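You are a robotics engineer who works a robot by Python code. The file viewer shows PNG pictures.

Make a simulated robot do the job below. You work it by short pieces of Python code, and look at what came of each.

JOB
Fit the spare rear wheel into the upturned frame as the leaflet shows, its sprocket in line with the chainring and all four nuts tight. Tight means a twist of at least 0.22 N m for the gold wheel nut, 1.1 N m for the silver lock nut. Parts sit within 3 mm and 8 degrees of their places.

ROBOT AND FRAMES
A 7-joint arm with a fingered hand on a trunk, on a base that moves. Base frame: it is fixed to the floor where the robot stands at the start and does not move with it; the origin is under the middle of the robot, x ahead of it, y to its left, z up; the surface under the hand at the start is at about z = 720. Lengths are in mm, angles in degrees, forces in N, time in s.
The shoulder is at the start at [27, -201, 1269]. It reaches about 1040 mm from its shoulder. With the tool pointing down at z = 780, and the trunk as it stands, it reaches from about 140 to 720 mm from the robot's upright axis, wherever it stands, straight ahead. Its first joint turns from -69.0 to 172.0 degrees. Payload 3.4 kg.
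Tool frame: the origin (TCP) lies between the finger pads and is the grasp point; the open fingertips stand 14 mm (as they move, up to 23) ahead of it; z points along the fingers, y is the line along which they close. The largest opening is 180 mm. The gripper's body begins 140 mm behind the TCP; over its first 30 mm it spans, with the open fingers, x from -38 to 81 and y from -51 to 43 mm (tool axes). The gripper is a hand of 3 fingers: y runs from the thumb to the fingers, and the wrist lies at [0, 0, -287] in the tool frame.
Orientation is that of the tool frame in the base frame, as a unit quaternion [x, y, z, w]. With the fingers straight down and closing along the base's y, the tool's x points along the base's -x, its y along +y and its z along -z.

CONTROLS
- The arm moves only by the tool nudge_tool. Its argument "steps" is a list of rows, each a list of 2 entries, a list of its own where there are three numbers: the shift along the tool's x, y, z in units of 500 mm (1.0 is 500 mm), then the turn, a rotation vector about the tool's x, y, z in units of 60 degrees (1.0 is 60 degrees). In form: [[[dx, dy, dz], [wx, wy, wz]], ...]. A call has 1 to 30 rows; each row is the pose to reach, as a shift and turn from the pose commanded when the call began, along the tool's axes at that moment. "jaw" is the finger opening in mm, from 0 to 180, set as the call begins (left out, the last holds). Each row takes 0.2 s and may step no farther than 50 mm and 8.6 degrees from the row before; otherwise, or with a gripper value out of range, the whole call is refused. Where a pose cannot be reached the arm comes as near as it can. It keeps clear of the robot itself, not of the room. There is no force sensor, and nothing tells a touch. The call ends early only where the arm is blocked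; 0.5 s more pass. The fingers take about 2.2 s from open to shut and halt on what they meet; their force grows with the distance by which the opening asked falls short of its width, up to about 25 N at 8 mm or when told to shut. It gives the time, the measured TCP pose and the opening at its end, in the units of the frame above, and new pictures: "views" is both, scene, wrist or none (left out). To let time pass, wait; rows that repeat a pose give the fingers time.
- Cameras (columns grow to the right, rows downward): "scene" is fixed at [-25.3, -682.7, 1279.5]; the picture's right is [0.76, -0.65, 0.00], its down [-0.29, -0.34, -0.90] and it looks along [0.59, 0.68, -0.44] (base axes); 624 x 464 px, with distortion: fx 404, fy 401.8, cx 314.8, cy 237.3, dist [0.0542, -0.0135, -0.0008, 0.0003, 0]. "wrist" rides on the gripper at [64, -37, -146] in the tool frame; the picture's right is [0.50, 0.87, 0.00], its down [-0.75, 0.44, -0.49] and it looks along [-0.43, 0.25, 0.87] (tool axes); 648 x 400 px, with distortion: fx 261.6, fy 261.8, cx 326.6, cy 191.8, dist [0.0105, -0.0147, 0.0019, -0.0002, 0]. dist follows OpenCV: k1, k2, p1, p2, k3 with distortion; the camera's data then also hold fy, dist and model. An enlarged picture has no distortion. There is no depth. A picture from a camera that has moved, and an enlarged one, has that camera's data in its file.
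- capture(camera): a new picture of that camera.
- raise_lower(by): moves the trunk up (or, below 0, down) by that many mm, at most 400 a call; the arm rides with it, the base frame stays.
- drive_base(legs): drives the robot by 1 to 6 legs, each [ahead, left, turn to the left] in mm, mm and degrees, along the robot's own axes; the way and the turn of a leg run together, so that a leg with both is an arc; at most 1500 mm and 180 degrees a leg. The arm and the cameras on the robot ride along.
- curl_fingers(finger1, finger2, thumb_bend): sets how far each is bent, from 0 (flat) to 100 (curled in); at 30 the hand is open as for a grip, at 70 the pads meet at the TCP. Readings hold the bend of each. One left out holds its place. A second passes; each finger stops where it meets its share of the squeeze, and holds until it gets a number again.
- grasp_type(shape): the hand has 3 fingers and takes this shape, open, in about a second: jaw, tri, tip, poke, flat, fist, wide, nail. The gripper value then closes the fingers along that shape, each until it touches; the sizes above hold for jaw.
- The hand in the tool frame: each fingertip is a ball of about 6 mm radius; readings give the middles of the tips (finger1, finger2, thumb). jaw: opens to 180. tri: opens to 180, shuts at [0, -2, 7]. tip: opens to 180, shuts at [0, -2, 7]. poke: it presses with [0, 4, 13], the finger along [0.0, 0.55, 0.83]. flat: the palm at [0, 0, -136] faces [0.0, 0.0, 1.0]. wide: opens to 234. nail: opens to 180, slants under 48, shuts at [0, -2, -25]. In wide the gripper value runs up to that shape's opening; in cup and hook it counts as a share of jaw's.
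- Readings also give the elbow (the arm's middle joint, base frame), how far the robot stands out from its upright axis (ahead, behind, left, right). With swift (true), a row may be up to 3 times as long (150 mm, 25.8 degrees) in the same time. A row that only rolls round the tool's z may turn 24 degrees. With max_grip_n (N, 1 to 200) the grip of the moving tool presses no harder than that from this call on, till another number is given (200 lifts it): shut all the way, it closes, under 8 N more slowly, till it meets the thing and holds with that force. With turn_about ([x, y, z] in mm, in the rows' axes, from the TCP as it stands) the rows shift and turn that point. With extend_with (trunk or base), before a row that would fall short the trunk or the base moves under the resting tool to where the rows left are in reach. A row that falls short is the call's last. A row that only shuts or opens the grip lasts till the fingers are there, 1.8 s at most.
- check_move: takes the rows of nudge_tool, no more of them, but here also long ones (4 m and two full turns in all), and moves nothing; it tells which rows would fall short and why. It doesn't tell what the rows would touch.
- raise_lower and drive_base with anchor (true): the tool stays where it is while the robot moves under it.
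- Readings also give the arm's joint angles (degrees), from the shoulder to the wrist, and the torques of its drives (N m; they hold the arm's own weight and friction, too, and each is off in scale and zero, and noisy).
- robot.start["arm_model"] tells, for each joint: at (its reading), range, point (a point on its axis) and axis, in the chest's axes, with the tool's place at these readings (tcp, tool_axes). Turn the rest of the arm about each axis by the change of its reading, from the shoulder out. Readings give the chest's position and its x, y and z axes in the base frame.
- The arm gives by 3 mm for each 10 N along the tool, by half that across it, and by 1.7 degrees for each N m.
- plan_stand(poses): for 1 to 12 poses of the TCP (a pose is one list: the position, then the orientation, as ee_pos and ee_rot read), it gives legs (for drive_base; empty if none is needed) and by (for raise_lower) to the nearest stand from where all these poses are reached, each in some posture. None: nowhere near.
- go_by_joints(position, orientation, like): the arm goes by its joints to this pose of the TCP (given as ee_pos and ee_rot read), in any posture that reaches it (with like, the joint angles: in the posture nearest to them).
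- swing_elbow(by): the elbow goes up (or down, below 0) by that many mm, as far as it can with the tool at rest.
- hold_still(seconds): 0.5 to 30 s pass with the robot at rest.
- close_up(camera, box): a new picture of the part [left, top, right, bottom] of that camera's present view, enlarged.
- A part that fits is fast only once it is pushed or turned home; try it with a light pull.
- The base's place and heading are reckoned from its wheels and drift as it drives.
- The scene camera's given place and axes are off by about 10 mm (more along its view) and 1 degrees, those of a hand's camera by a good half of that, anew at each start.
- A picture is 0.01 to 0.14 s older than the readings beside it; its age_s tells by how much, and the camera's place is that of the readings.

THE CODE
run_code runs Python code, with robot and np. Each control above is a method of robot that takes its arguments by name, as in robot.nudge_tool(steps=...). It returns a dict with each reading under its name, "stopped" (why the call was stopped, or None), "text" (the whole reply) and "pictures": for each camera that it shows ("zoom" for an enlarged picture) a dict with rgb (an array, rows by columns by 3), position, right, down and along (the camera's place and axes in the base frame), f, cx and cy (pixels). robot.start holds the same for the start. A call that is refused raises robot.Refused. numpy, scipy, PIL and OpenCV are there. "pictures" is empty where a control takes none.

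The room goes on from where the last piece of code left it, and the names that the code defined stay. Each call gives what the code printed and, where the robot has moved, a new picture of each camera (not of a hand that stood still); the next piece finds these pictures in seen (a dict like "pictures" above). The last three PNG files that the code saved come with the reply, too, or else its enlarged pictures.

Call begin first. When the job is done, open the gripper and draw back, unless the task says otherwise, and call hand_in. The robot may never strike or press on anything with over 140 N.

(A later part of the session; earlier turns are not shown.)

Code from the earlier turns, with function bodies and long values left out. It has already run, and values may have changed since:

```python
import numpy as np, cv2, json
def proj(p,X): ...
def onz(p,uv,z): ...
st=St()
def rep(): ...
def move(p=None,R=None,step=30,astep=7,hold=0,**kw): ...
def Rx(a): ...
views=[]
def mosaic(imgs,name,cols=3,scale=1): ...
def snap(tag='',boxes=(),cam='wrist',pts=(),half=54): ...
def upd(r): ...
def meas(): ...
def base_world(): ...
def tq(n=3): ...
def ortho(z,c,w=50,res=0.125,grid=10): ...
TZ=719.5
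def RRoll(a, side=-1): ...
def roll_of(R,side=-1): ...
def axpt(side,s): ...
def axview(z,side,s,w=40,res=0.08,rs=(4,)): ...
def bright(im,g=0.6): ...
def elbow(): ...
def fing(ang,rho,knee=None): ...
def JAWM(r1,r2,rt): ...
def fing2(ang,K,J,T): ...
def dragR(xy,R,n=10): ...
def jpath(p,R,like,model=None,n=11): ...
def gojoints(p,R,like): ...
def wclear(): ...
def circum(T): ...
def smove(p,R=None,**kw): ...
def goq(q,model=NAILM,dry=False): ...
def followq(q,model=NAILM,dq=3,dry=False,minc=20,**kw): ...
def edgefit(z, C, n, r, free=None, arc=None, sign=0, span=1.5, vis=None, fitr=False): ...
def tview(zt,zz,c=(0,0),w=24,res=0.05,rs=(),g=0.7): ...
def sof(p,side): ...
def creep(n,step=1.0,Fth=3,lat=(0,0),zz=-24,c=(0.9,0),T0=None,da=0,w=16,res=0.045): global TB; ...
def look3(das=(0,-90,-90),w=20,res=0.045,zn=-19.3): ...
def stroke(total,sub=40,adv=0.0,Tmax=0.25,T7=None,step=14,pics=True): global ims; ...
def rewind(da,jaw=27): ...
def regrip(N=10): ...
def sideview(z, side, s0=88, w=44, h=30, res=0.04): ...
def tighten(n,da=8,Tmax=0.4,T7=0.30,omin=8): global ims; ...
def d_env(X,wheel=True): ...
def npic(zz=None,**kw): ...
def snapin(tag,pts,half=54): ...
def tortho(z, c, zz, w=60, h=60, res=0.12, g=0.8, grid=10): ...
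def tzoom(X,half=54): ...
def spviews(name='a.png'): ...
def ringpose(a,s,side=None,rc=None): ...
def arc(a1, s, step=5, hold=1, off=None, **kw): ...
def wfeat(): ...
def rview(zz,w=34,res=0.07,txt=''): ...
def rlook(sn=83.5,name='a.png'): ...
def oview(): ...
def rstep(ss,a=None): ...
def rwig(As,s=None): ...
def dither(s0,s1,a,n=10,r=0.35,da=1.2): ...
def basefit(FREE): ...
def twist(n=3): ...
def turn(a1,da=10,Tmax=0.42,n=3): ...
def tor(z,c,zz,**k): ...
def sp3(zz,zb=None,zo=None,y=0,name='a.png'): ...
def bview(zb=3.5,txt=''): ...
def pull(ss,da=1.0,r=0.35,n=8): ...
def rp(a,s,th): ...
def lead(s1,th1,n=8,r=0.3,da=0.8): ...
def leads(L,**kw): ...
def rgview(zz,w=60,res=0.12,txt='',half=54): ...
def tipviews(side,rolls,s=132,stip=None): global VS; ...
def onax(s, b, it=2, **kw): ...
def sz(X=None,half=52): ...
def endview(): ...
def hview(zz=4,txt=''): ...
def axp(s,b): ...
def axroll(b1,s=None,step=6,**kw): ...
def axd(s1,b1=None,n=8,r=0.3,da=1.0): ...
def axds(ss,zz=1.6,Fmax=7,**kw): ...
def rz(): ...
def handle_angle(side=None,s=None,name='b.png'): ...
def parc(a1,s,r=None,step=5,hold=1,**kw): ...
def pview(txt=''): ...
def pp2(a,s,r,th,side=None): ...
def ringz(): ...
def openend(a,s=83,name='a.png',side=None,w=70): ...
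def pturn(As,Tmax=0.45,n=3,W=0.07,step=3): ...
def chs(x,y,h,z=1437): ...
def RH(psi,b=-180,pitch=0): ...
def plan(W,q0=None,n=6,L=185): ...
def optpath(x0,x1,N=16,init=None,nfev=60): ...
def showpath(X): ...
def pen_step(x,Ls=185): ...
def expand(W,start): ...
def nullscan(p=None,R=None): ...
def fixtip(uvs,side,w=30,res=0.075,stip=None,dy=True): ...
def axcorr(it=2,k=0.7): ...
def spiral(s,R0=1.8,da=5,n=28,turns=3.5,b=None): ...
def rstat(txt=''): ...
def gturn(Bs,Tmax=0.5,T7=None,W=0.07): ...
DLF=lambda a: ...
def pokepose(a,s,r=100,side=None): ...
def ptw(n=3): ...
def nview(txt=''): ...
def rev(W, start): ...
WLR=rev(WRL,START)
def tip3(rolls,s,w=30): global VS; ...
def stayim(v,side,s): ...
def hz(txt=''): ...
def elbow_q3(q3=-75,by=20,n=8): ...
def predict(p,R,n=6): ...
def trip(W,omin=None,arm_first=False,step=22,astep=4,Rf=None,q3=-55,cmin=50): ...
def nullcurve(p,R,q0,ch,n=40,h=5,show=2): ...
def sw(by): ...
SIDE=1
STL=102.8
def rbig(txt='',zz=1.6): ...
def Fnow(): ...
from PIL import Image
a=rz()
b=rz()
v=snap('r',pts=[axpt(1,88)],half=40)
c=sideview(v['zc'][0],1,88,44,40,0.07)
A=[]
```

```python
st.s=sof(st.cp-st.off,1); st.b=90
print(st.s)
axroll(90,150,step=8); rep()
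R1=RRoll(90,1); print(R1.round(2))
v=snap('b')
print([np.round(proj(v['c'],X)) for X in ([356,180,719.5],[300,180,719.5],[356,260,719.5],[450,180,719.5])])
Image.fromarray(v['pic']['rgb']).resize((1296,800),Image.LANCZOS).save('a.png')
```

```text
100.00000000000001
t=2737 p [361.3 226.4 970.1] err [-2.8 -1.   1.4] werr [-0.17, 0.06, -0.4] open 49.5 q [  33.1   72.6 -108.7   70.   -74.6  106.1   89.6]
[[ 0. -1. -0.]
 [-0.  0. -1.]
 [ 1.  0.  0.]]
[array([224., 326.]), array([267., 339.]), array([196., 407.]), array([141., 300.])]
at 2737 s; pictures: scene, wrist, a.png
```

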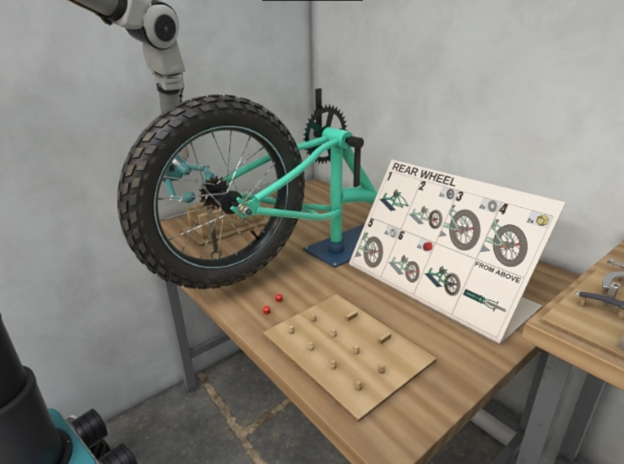

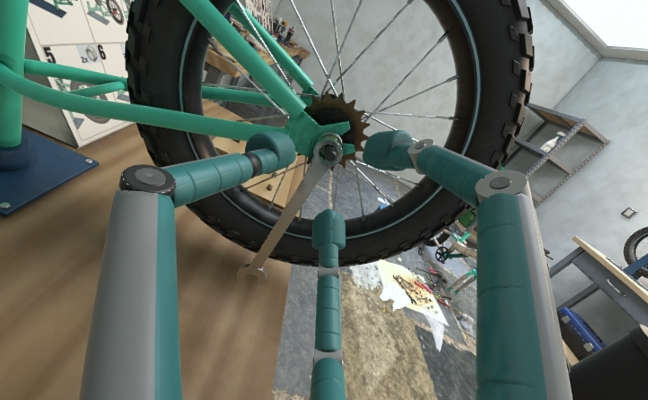

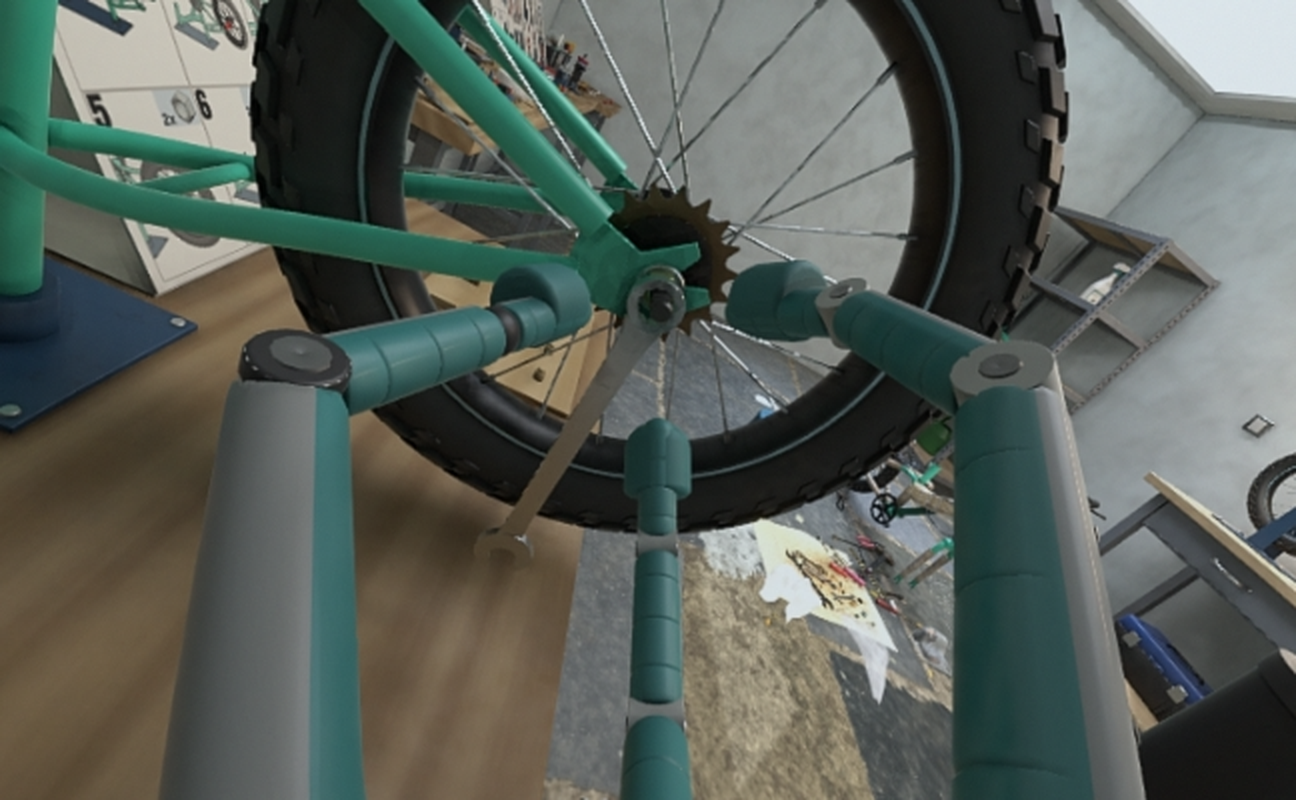

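```python
R2=Rx(40)@RRoll(90,1); print(R2[:,2].round(2))
print(predict([380,270,950],R2))
```

```text
[-0.  -0.8 -0.6]
((np.float64(54.01776957418133), (3, 'wall')), array([  40. ,   97. , -102.5,   95.5,  -83.1,   77.6,   92.8]), np.float64(0.0013089516641354203))
at 2737 s; pictures: none, as the robot has not moved
```

```python
R2=Rx(30)@RRoll(90,1)
print(predict([375,250,950],R2))
smove([375,250,950],R2,step=15,astep=4,jaw=150,hold=4)
v=snap('b')
Image.fromarray(bright(v['pic']['rgb'],0.8)).resize((1296,800),Image.LANCZOS).save('a.png')
```

```text
((np.float64(57.305808842161014), (3, 'wall')), array([  38. ,   90.8, -103.6,   89.9,  -81.2,   84.3,   92.9]), np.float64(0.0010261915105865462))
t=2739 p [373.7 248.8 951.6] err [-1.3 -1.2  1.6] werr [0.01, -0.17, 0.1] open 152.1 q [  37.    91.6 -102.5   91.4  -81.6   84.3   94. ]
  clear 80 (3, 'wall') elbow [ 428.  347. 1418.]
at 2739 s; pictures: scene, wrist, a.png
```

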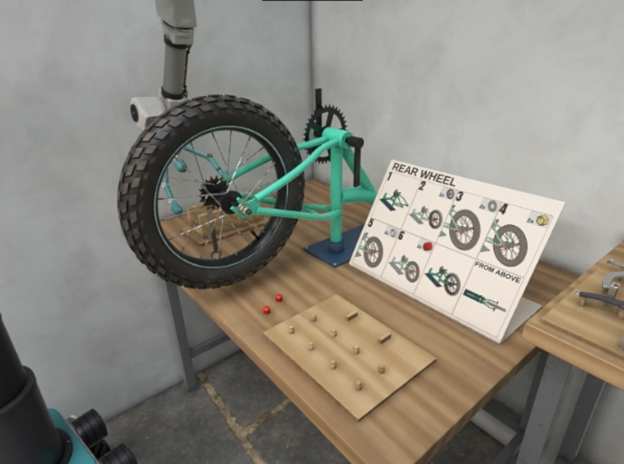

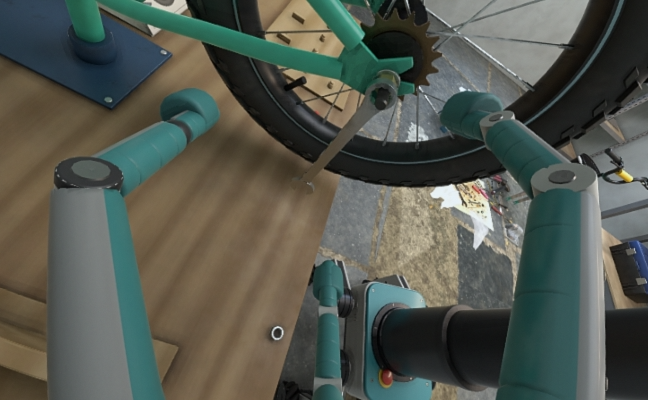

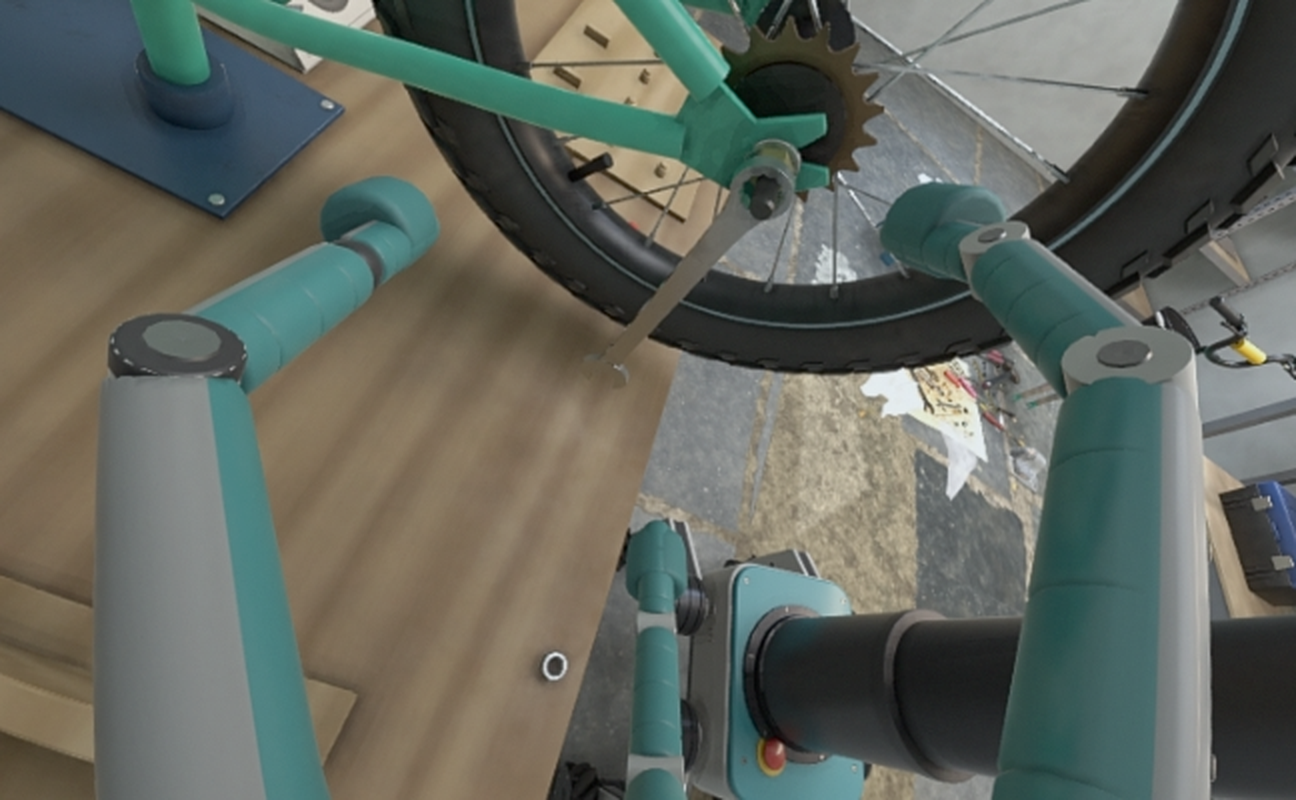

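```python
X=onz(v['c'],(277,333),TZ+6); print(X)
v=snap('n',pts=[X],half=24)
Image.fromarray(ortho(v['zc'][0],[X[0],X[1],TZ+8],50,0.08,5)).save('a.png')
Image.fromarray(bright(v['z'][0]['rgb'],0.8)).save('b.png')
print(onz(v['c'],(288,350),TZ),onz(v['c'],(340,180),TZ), onz(v['c'],(179,346),TZ+10))
```

```text
[308.1 324.8 725.5]
[286.  338.2 719.5] [280.5  65.9 719.5] [406.5 363.8 729.5]
at 2739 s; pictures: a.png, b.png
```

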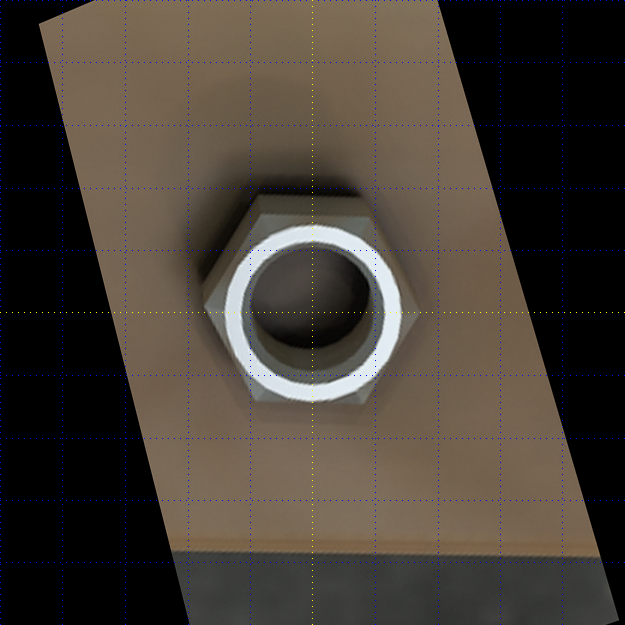

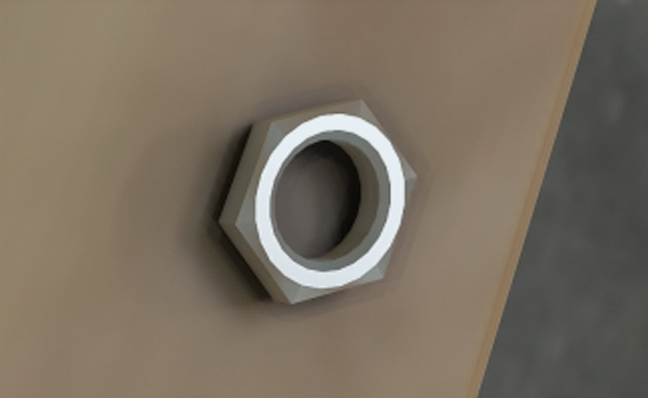

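```python
XN=np.array([308.1,324.8])
print(len(views)); print([(i,w['tag']) for i,w in enumerate(views)][-150:])
Image.fromarray(sz(axpt(-1,88)+[0,0,0],14)).save('a.png')
```

```text
193
[(43, 'push'), (44, 'loc'), (45, 'loc'), (46, 'loc'), (47, 'loc'), (48, 'wA'), (49, 'wA'), (50, 'wA'), (51, 'wA'), (52, 'ax'), (53, 'ax'), (54, 'ax'), (55, 'ax'), (56, 'ax'), (57, 'ins'), (58, 'chk'), (59, 'wB'), (60, 'wB'), (61, 's1'), (62, 'wB'), (63, 'wB'), (64, 'wB'), (65, 'wB'), (66, 'wB'), (67, 'wB'), (68, 'wB'), (69, 'axL'), (70, 'ax'), (71, 'ax'), (72, 'ax'), (73, 'ins'), (74, 'search'), (75, 'g1'), (76, 'g1'), (77, 'resume'), (78, 'g1a'), (79, 'g1b'), (80, 'hook'), (81, 'hook2'), (82, 'g1c'), (83, 'g1d'), (84, 'g1e'), (85, 'g1f'), (86, 'g1g'), (87, 'g1h'), (88, 'wB'), (89, 'wB2'), (90, 'g1i'), (91, 'wB3'), (92, 'wB4'), (93, 'L1'), (94, 'L2'), (95, 'L2'), (96, 'L2'), (97, 'L3'), (98, 'L4'), (99, 'L4'), (100, 'L4'), (101, 'L5'), (102, 'L6'), (103, 'L6'), (104, 'L6'), (105, 'g1j'), (106, 'n'), (107, 'n'), (108, 'n'), (109, 'n2'), (110, 'gap'), (111, 'locR'), (112, 'g2'), (113, 'g2b'), (114, 'R1'), (115, 'R1'), (116, 'R1'), (117, 'n'), (118, 'n'), (119, 'n'), (120, 'sp0'), (121, 'sp1'), (122, 'sp2'), (123, 'sp3'), (124, 'hs1'), (125, 'tip'), (126, 'tip'), (127, 'tip'), (128, 'h'), (129, 'r'), (130, 'r'), (131, 'r'), (132, 'o'), (133, 'r'), (134, 'r'), (135, 'r'), (136, 'r'), (137, 'r'), (138, 'r'), (139, 'r'), (140, 'r'), (141, 'r'), (142, 'r'), (143, 'r'), (144, 'h'), (145, 'L'), (146, 'tip'), (147, 'tip'), (148, 'tip'), (149, 'r'), (150, 'h'), (151, 'r'), (152, 'r'), (153, 'r'), (154, 'r'), (155, 'r'), (156, 'r'), (157, 'r'), (158, 'r'), (159, 'r'), (160, 'r'), (161, 'r'), (162, 'r'), (163, 'r'), (164, 'h'), (165, 'R'), (166, 'tip'), (167, 'tip'), (168, 'tip'), (169, 'bench'), (170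, 's1'), (171, 's1'), (172, 'n'), (173, 'n'), (174, 'stay'), (175, 'stay'), (176, 'stay'), (177, 'stay'), (178, 's2'), (179, 's2'), (180, 'L'), (181, 'tip'), (182, 'tip'), (183, 'tip'), (184, 'n'), (185, 'n'), (186, 'n'), (187, ''), (188, 'r'), (189, 'h'), (190, 'b'), (191, 'b'), (192, 'n')]
at 2739 s; pictures: a.png
```

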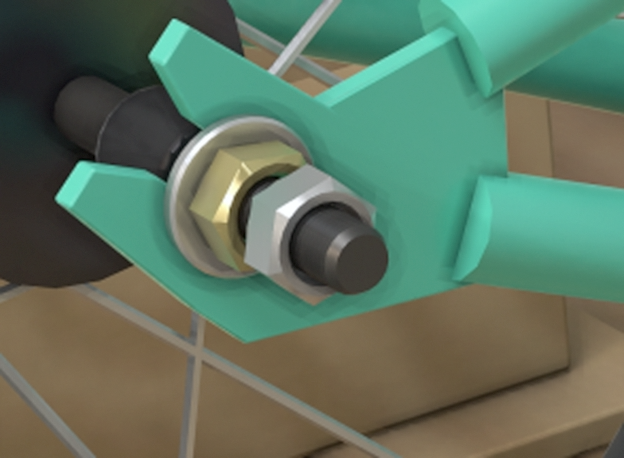

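```python
ims=[]
for i in (170,171,178,179,192):
    for z in views[i]['z']: ims.append(bright(z['rgb'],0.8))
print(len(ims)); mosaic([cv2.resize(i,(486,300)) for i in ims],'a.png',3,1)
```

```text
5
at 2739 s; pictures: a.png
```

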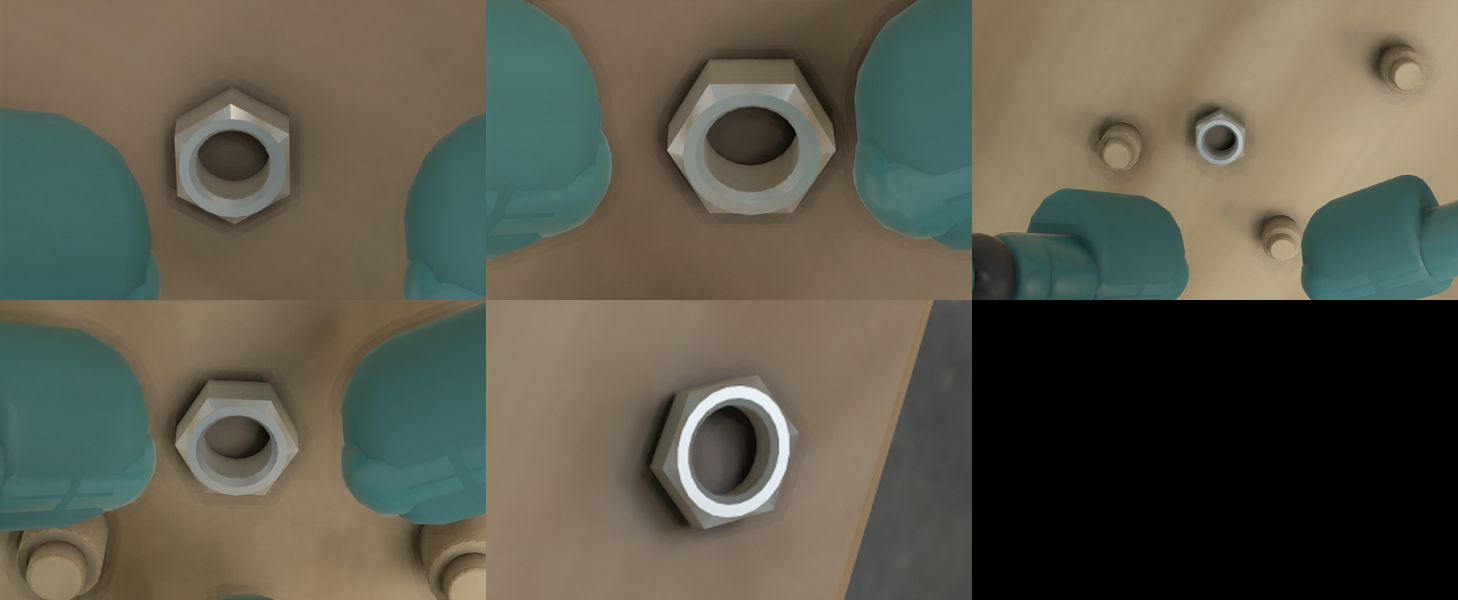

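```python
def enh(im,lo=80,hi=190): return np.clip((im.astype(float)-lo)/(hi-lo)*255,0,255).astype(np.uint8)
a=views[171]['z'][0]['rgb']; b=views[179]['z'][0]['rgb']; c=views[192]['z'][0]['rgb']
print(a.shape)
mosaic([cv2.resize(enh(x,60,170),None,fx=2,fy=2,interpolation=cv2.INTER_CUBIC) for x in (a[50:330,210:490],b[60:340,180:460],c[60:340,180:460])],'a.png',3,1)
```

```text
(398, 648, 3)
at 2739 s; pictures: a.png
```

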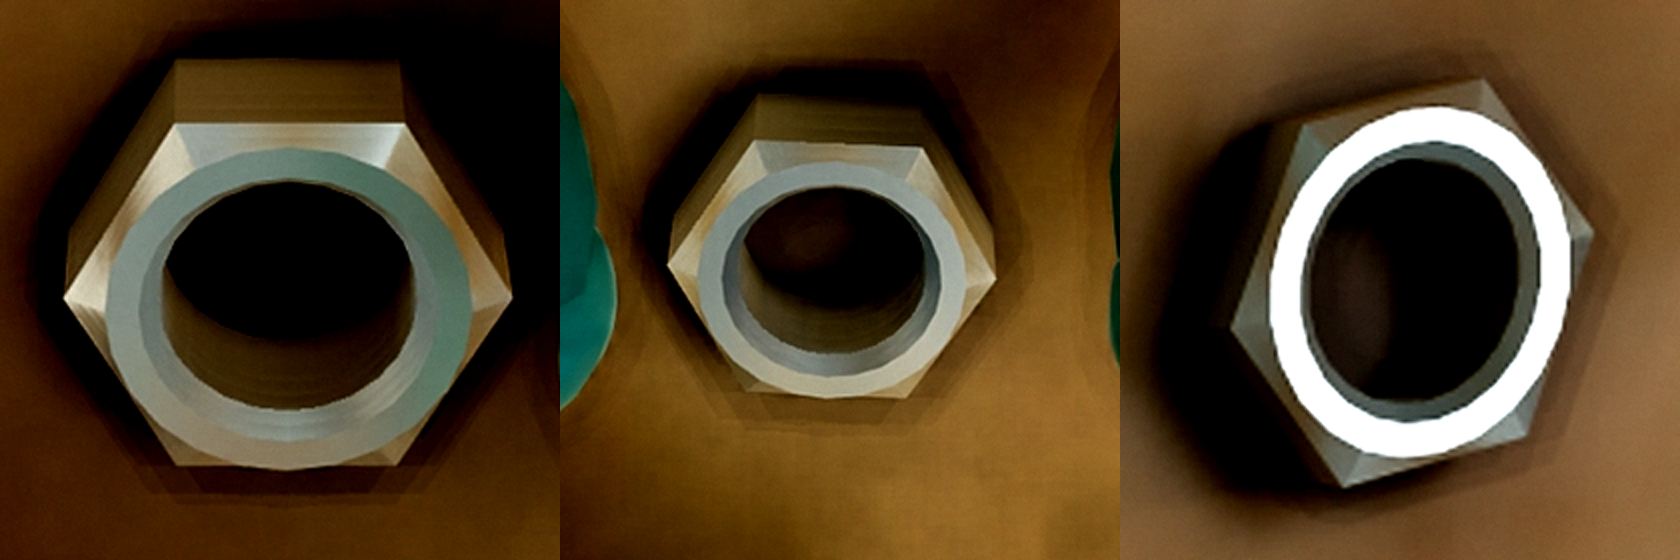

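```python
move(jaw=50,hold=5,verbose=False)
p,R=axp(150,90); smove(p,R,step=15,astep=4,hold=1); st.s,st.b=150,90
print(elbow())
VS=[]
for b in (60,-50,-165):
    axroll(b,150,step=18); axroll(b,125,step=8); VS.append(snap('tip',pts=[axpt(SIDE,90)],half=44)); print(st.q.round(0),st.fail,(meas()[0]-axpt(1,125)).round(1))
    if b!=-165: axroll(b,150)
mosaic([bright(axview(v['zc'][0],SIDE,STL+2,w=30,res=0.075),0.6) for v in VS]+[bright(axview(v['zc'][0],SIDE,91,w=40,res=0.1,rs=(12,)),0.6) for v in VS],'a.png',3,1)
```

```text
t=2744 p [361.1 228.  969.1] err [-3.   0.6  0.4] werr [-0.23, -0.0, -0.46] open 49.5 q [  31.7   72.8 -106.5   69.8  -75.1  106.7   89.8]
  clear 63 (3, 'wall') elbow [ 393.  404. 1313.]
[ 393.3  403.6 1313.2]
[  28.   74. -105.   72.  -76.  104.   61.] False [ 2.2 -0.   0.6]
[  26.   74. -102.   73.  -77.  105.  -49.] False [2.5 0.6 1.1]
[  23.   74.  -98.   73.  -78.  105. -164.] False [ 1.4 -2.   0.9]
at 2757 s; pictures: scene, wrist, a.png
```

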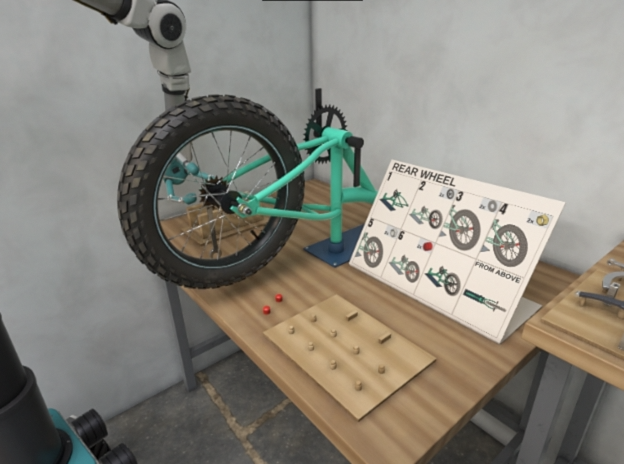

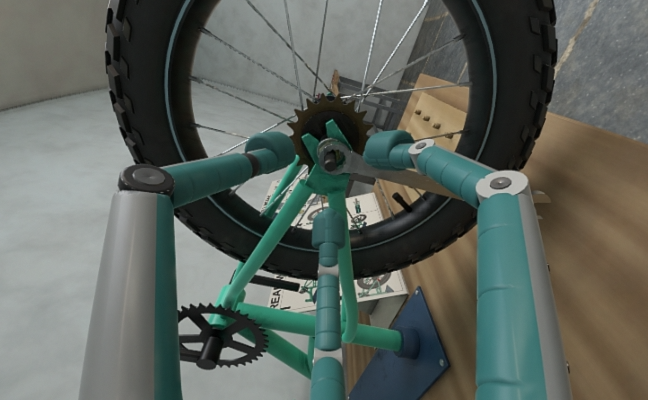

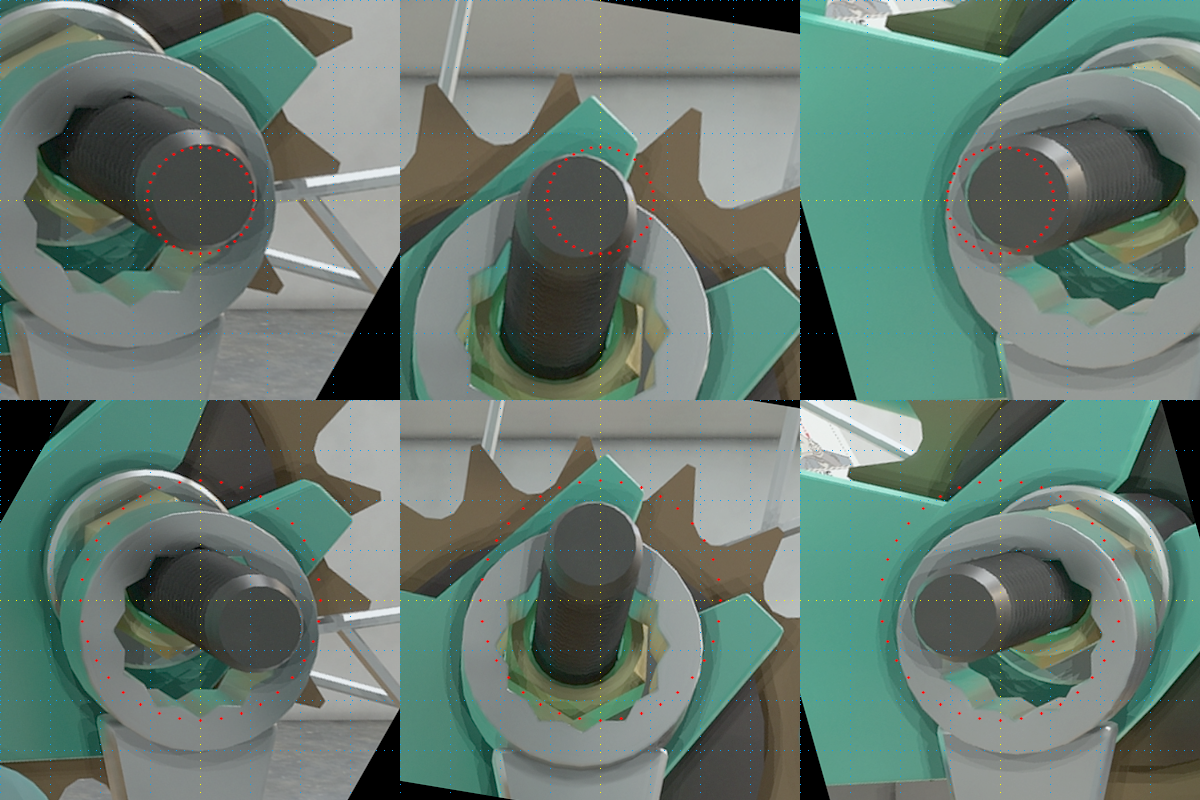

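```python
st.off=st.off-np.array([1.4,-1.0,0.9+3.7])
axroll(-165,105,step=8); 
def offto(dz=0,it=2,k=0.8):
    for i in range(it):
        e=meas()[0]-axpt(SIDE,st.s)-np.array([0,0,dz])
        if np.linalg.norm(e)<0.5: break
        st.off=st.off-k*e; axroll(st.b,st.s)
    print('err',(meas()[0]-axpt(SIDE,st.s)-np.array([0,0,dz])).round(1),'off',st.off.round(1))
offto(-3.7)
axroll(-165,93); offto(-3.7)
mosaic([rbig('open'),cv2.resize(hview(),(654,654))],'a.png',2,1)
```

```text
err [-0.4  1.   0.6] off [ 3.   1.1 -4.1]
err [-0.2 -0.9  0.5] off [ 3.6  0.1 -4.7]
at 2762 s; pictures: scene, wrist, a.png
```

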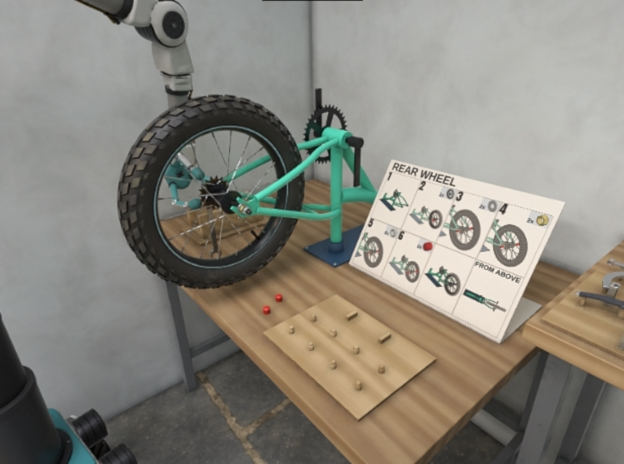

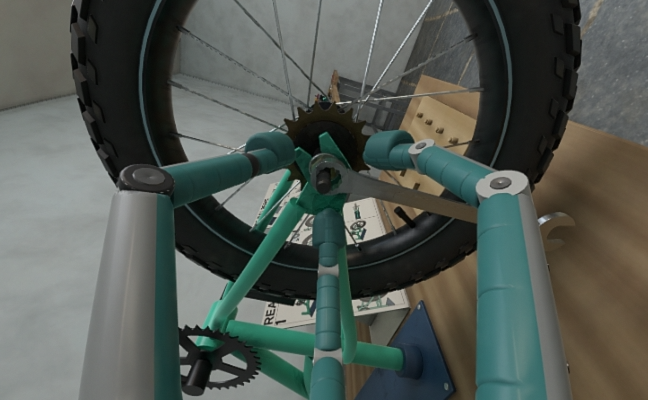

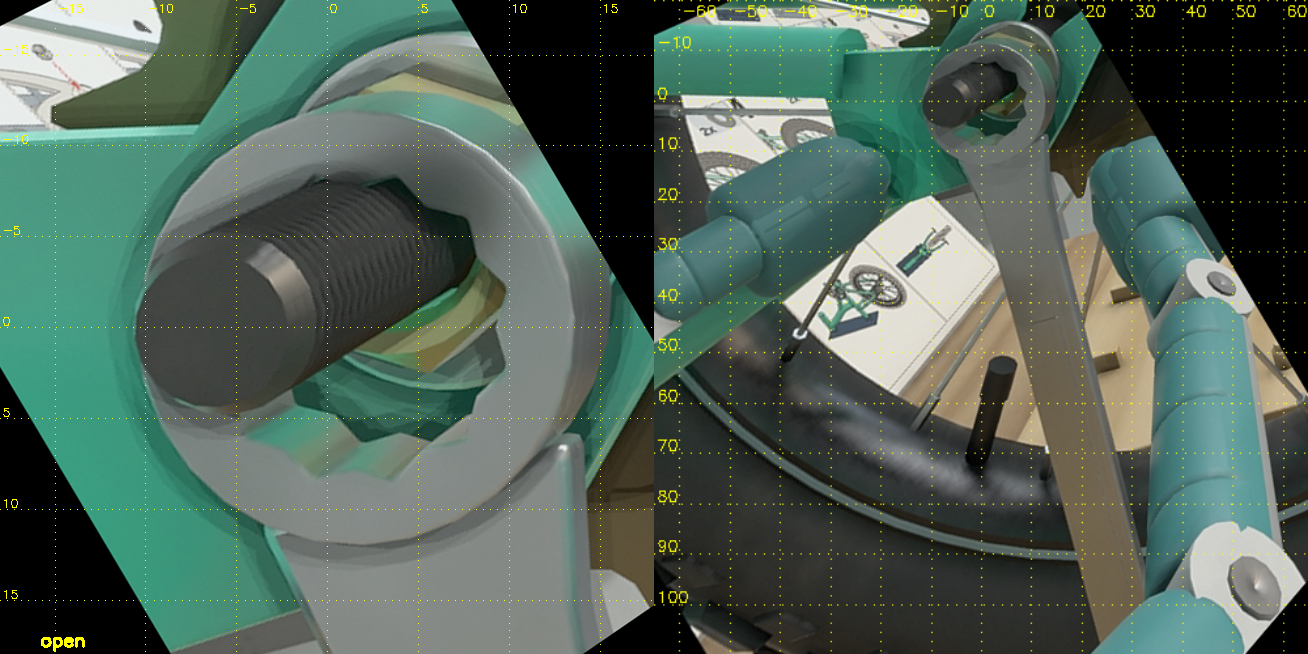

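```python
axroll(-165,92.2); print(sof(meas()[0],1)); TB=tq(3)
move(jaw=30,max_grip_n=10,hold=4,verbose=False); a=rbig('30')
move(jaw=0,max_grip_n=10,hold=8,verbose=False); b=rbig('shut'); print(st.r['fingertips'],st.r['opening'],Fnow())
mosaic([a,b,cv2.resize(hview(),(654,654))],'a.png',3,0.8)
```

```text
92.49732130024694
[[14.6, 8.2, 7.7], [-12.6, 7.6, 7.0], [0.7, -14.9, 7.3]] 20.1 -0.3329070973703053
at 2768 s; pictures: scene, wrist, a.png
```

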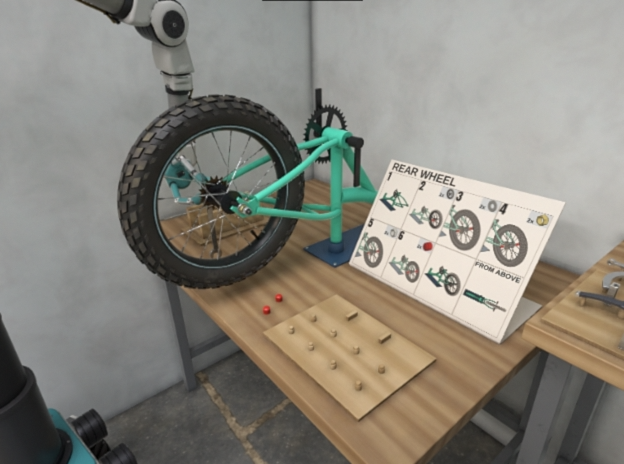

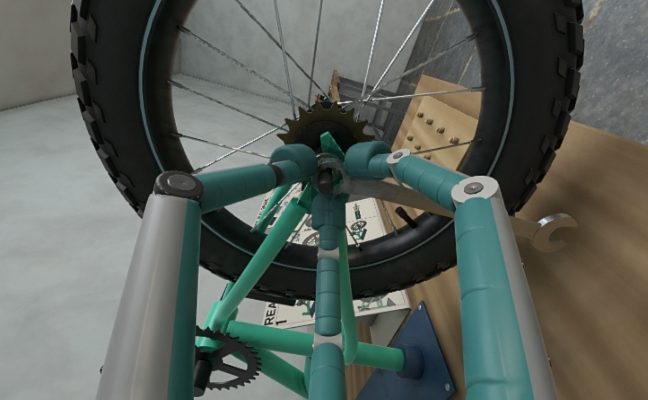

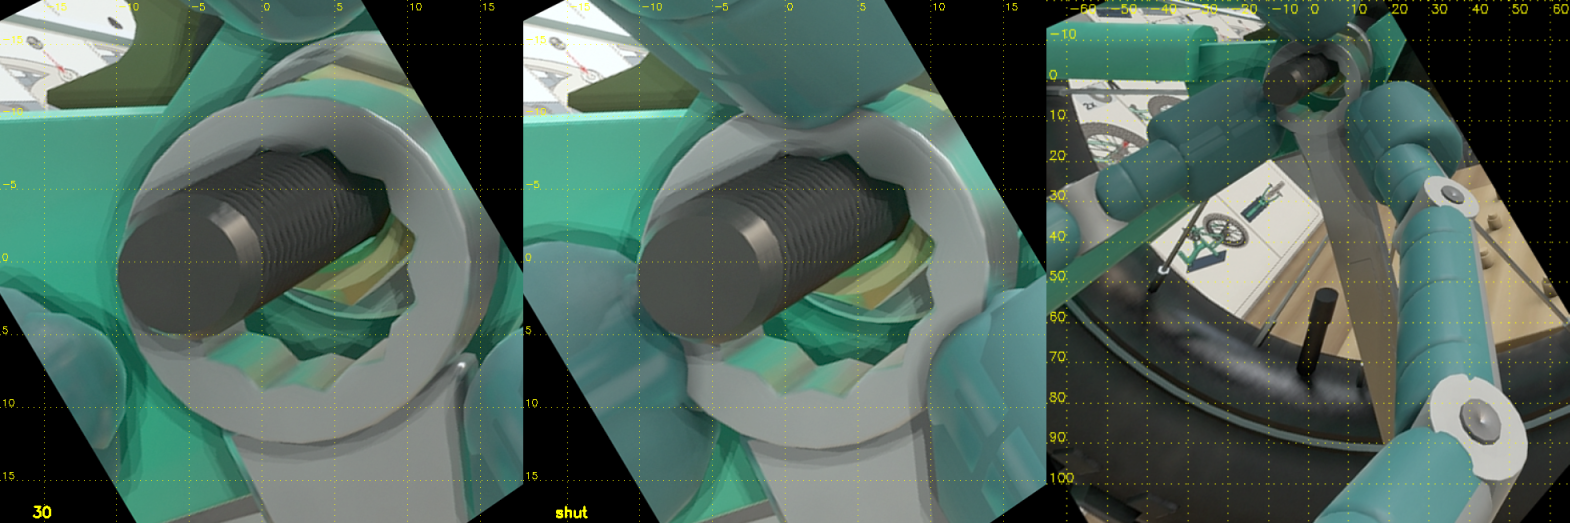

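```python
move(jaw=32,max_grip_n=10,hold=4,verbose=False)
axroll(-165,89.5); axroll(-165,90.3); print(sof(meas()[0],1)); TB=tq(3); a=rbig('30')
move(jaw=0,max_grip_n=10,hold=8,verbose=False); b=rbig('shut'); print(st.r['fingertips'],st.r['opening'],Fnow(),sof(meas()[0],1))
mosaic([a,b,cv2.resize(hview(),(654,654))],'a.png',3,0.8)
```

```text
91.02191392118591
[[13.9, 7.7, 7.1], [-13.1, 7.9, 7.0], [0.1, -16.6, 7.2]] 20.3 -0.33101723658293 90.86957061902416
at 2775 s; pictures: scene, wrist, a.png
```

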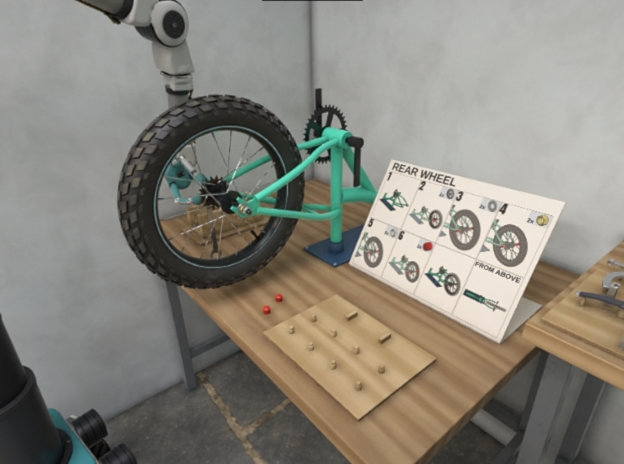

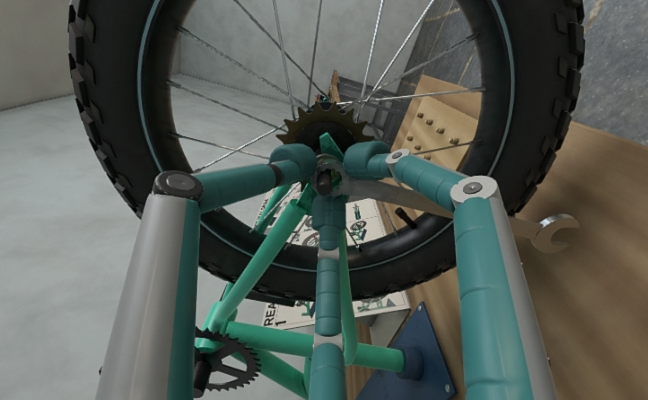

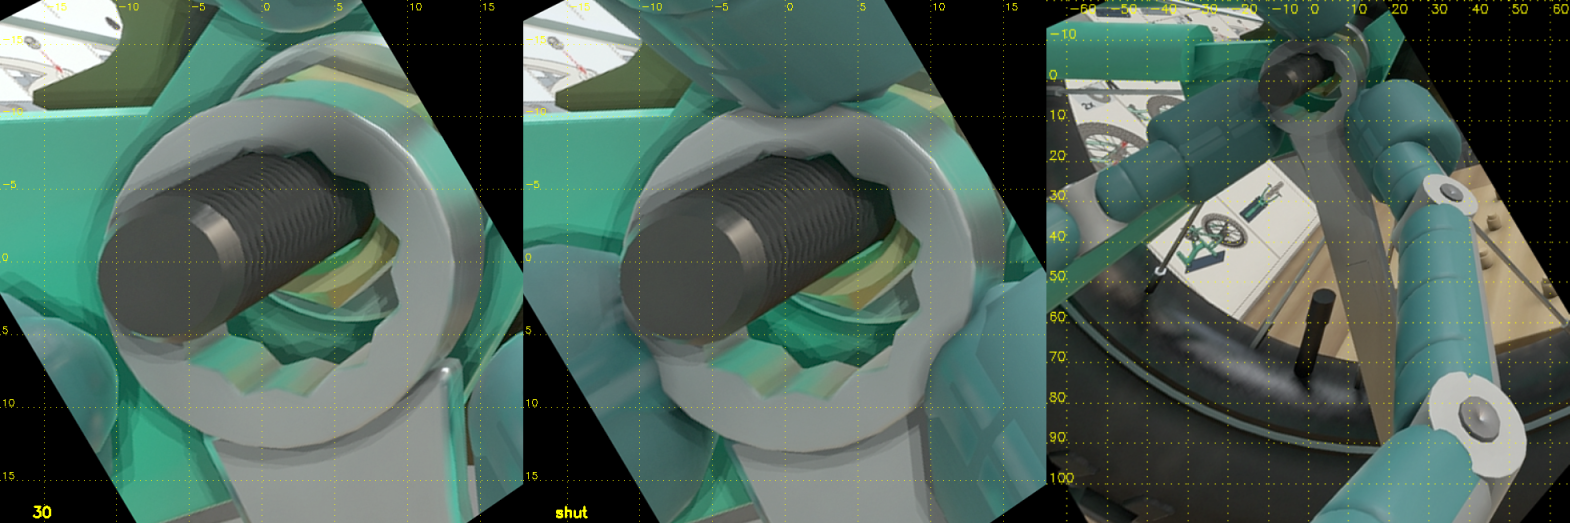

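```python
st.off=st.off+np.array([0,0,3.0]); axroll(-165,92)
axds([95,98,101])
```

```text
94.3 F 0.4 [0.  0.3 0. ] [[15.1, 8.8, 7.3], [-13.1, 7.9, 7.0], [-0.3, -15.6, 7.4]] 21.0 [-2.3 -0.9  2.8]
97.2 F -0.8 [0.1 0.4 0. ] [[14.8, 9.2, 7.1], [-13.1, 7.9, 7.0], [-0.3, -15.6, 7.4]] 20.6 [-1.5 -0.9  3.2]
101.0 F 0.5 [ 0.1  0.2 -0.1] [[14.3, 8.0, 7.2], [-12.5, 9.0, 6.5], [-0.3, -15.6, 7.4]] 20.2 [-3.6 -0.1  1.6]
at 2782 s; pictures: scene, wrist, a.png
```

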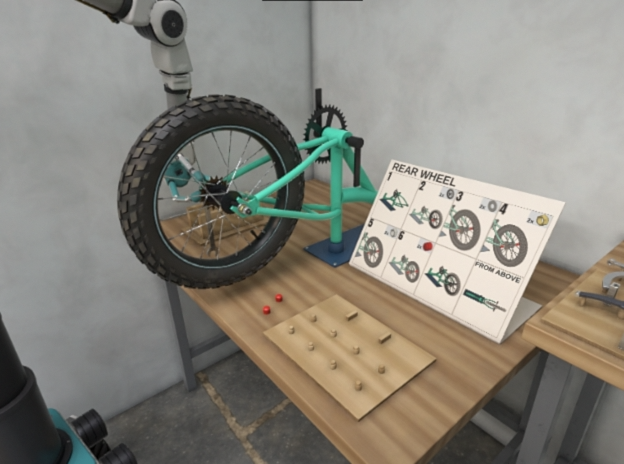

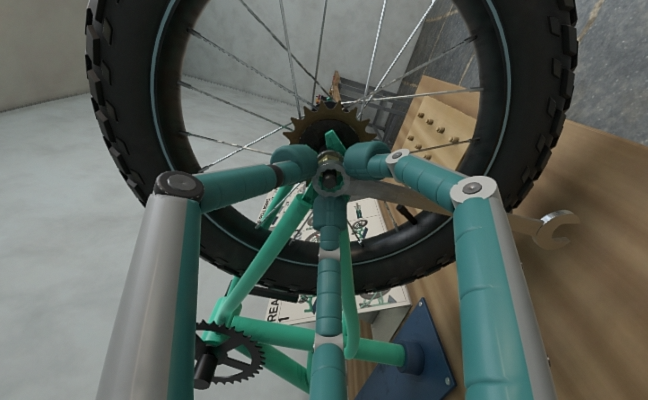

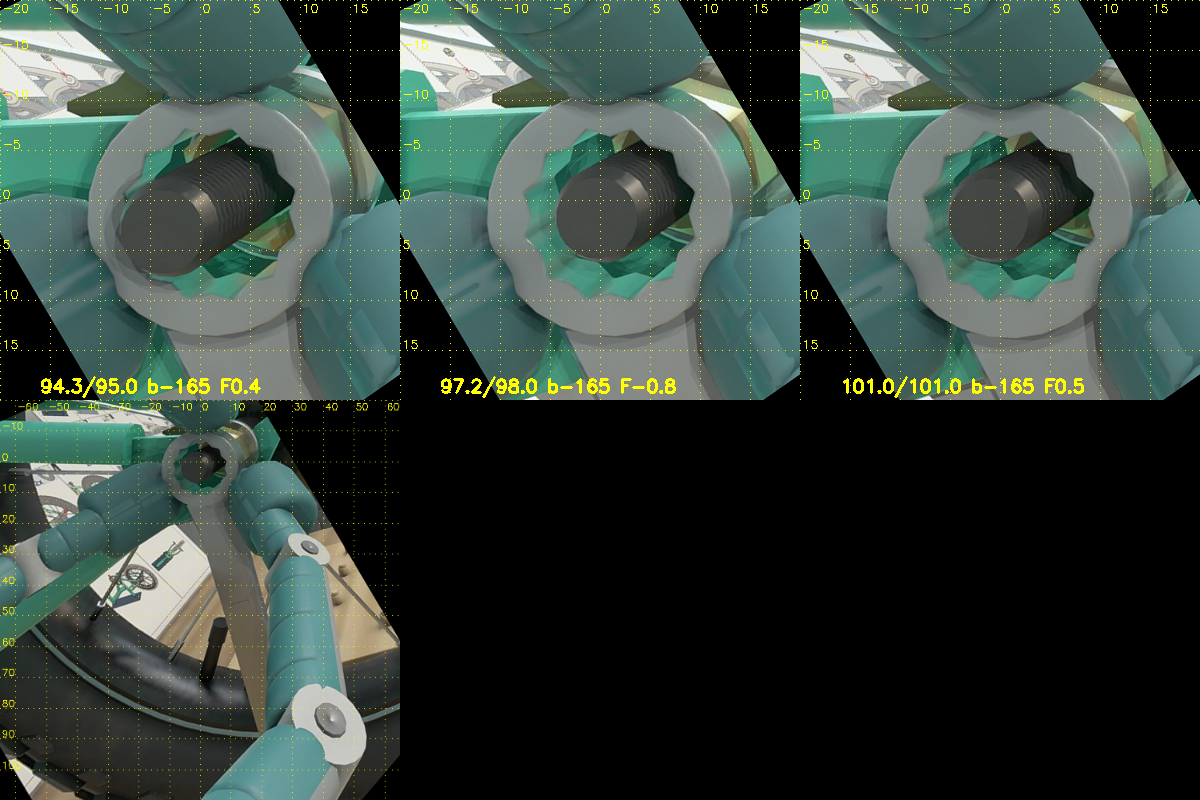

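```python
axroll(-165,112,step=4); axroll(-163,145,step=4); rep(); print(base_world(), st.r['opening'])
for w in WLR[:2]: print(predict(w[3:6],RH(w[6],w[7])))
trip(WLR[:3],omin=17,arm_first=True,step=15,astep=3)
Image.fromarray(hview()).save('a.png')
```

```text
t=2785 p [358.9 220.3 966.8] err [-4.1 -2.  -0.9] werr [-0.1, 0.23, 0.0] open 20.6 q [  26.3   73.1  -99.8   70.9  -77.3  107.3 -162.3]
(np.float64(-146.66575130064993), np.float64(227.4299408888079), np.float64(99.09485203051538)) 20.6
((np.float64(66.49691077950229), (3, 'wall')), array([  23.3,   76.8,  -98. ,   80.9,  -60.4,  102. , -149.2]), np.float64(0.0005484040142939006))
((np.float64(65.29956332774395), (3, 'wall')), array([  18. ,   85.8,  -99.5,   86.7,  -37.9,   94.6, -156.6]), np.float64(0.0010510451303064458))
arm [-147  227   99] [251 221 996] [  22   77  -97   82  -60  102 -148] clr 81 (3, 'wall') open 20.6
base [-147  227   99] [251 221 996] [  22   77  -97   82  -60  102 -148] clr 81 (3, 'wall') open 20.6
arm [-147  228   99] [ 203  242 1035] [  15   86  -97   88  -38   94 -156] clr 124 (3, 'wall') open 20.6
base [-159  208   90] [ 200  242 1036] [  24   80  -90   81  -45  106 -146] clr 123 (3, 'wall') open 20.6
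arm [-158  208   90] [ 181  262 1092] [  16   93  -93   92  -22   95 -156] clr 109 (4, 'frame') open 20.4
base [-170  191   80] [ 180  263 1092] [  24   84  -84   86  -29  104 -140] clr 89 (2, 'wheel') open 20.4
at 2798 s; pictures: scene, wrist, a.png
```

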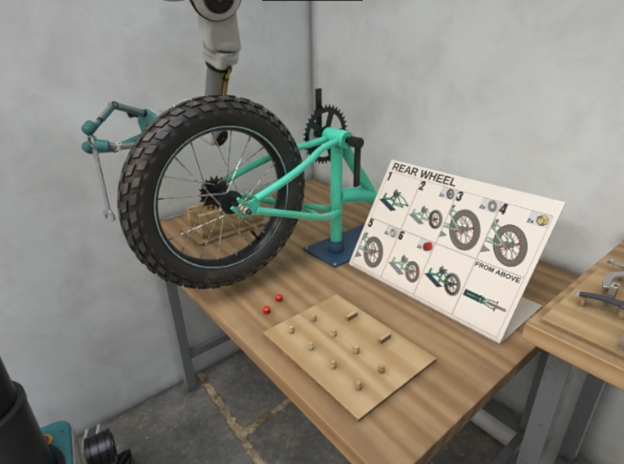

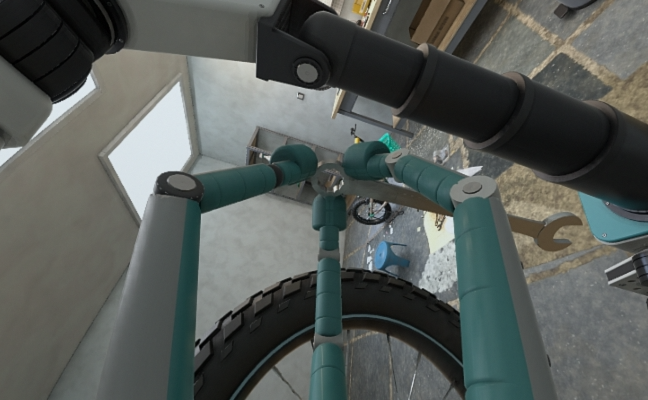

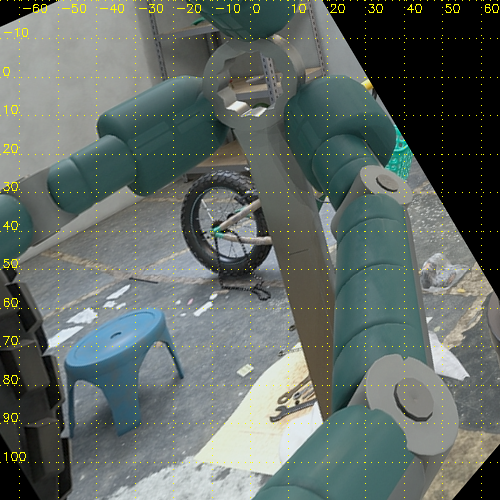

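```python
trip(WLR[3:7],omin=17,arm_first=True,step=18,astep=3,Rf=lambda w:RH(w[6],-168))
Image.fromarray(hview()).save('a.png')
```

```text
arm [-171  191   80] [ 163  279 1177] [  22   99  -85  103  -14   94 -141] clr 122 (3, 'wheel') open 20.3
base [-177  172   68] [ 163  279 1177] [  30   83  -73   94  -22  100 -121] clr 69 (3, 'wheel') open 21.0
arm [-177  172   68] [ 172  251 1288] [  29  106  -75  111   -8   95 -125] clr 114 (4, 'wheel') open 20.6
base [-183  151   56] [ 172  251 1287] [  35   82  -62  101  -16   97 -102] clr 87 (3, 'wheel') open 20.2
arm [-183  150   56] [ 181  139 1357] [  32  116  -75  115   -2   98 -123] clr 116 (4, 'wheel') open 20.4
base [-195  124   40] [ 182  141 1356] [ 37  82 -54 103 -12  97 -92] clr 115 (4, 'wheel') open 19.9
arm [-195  124   40] [ 183   19 1373] [  32  117  -74  112    2   98 -122] clr 189 (4, 'wheel') open 21.2
base [-191  108   24] [ 188   16 1372] [ 35  85 -51 106  -9  93 -92] clr 188 (2, 'scam') open 21.2
at 2823 s; pictures: scene, wrist, a.png
```

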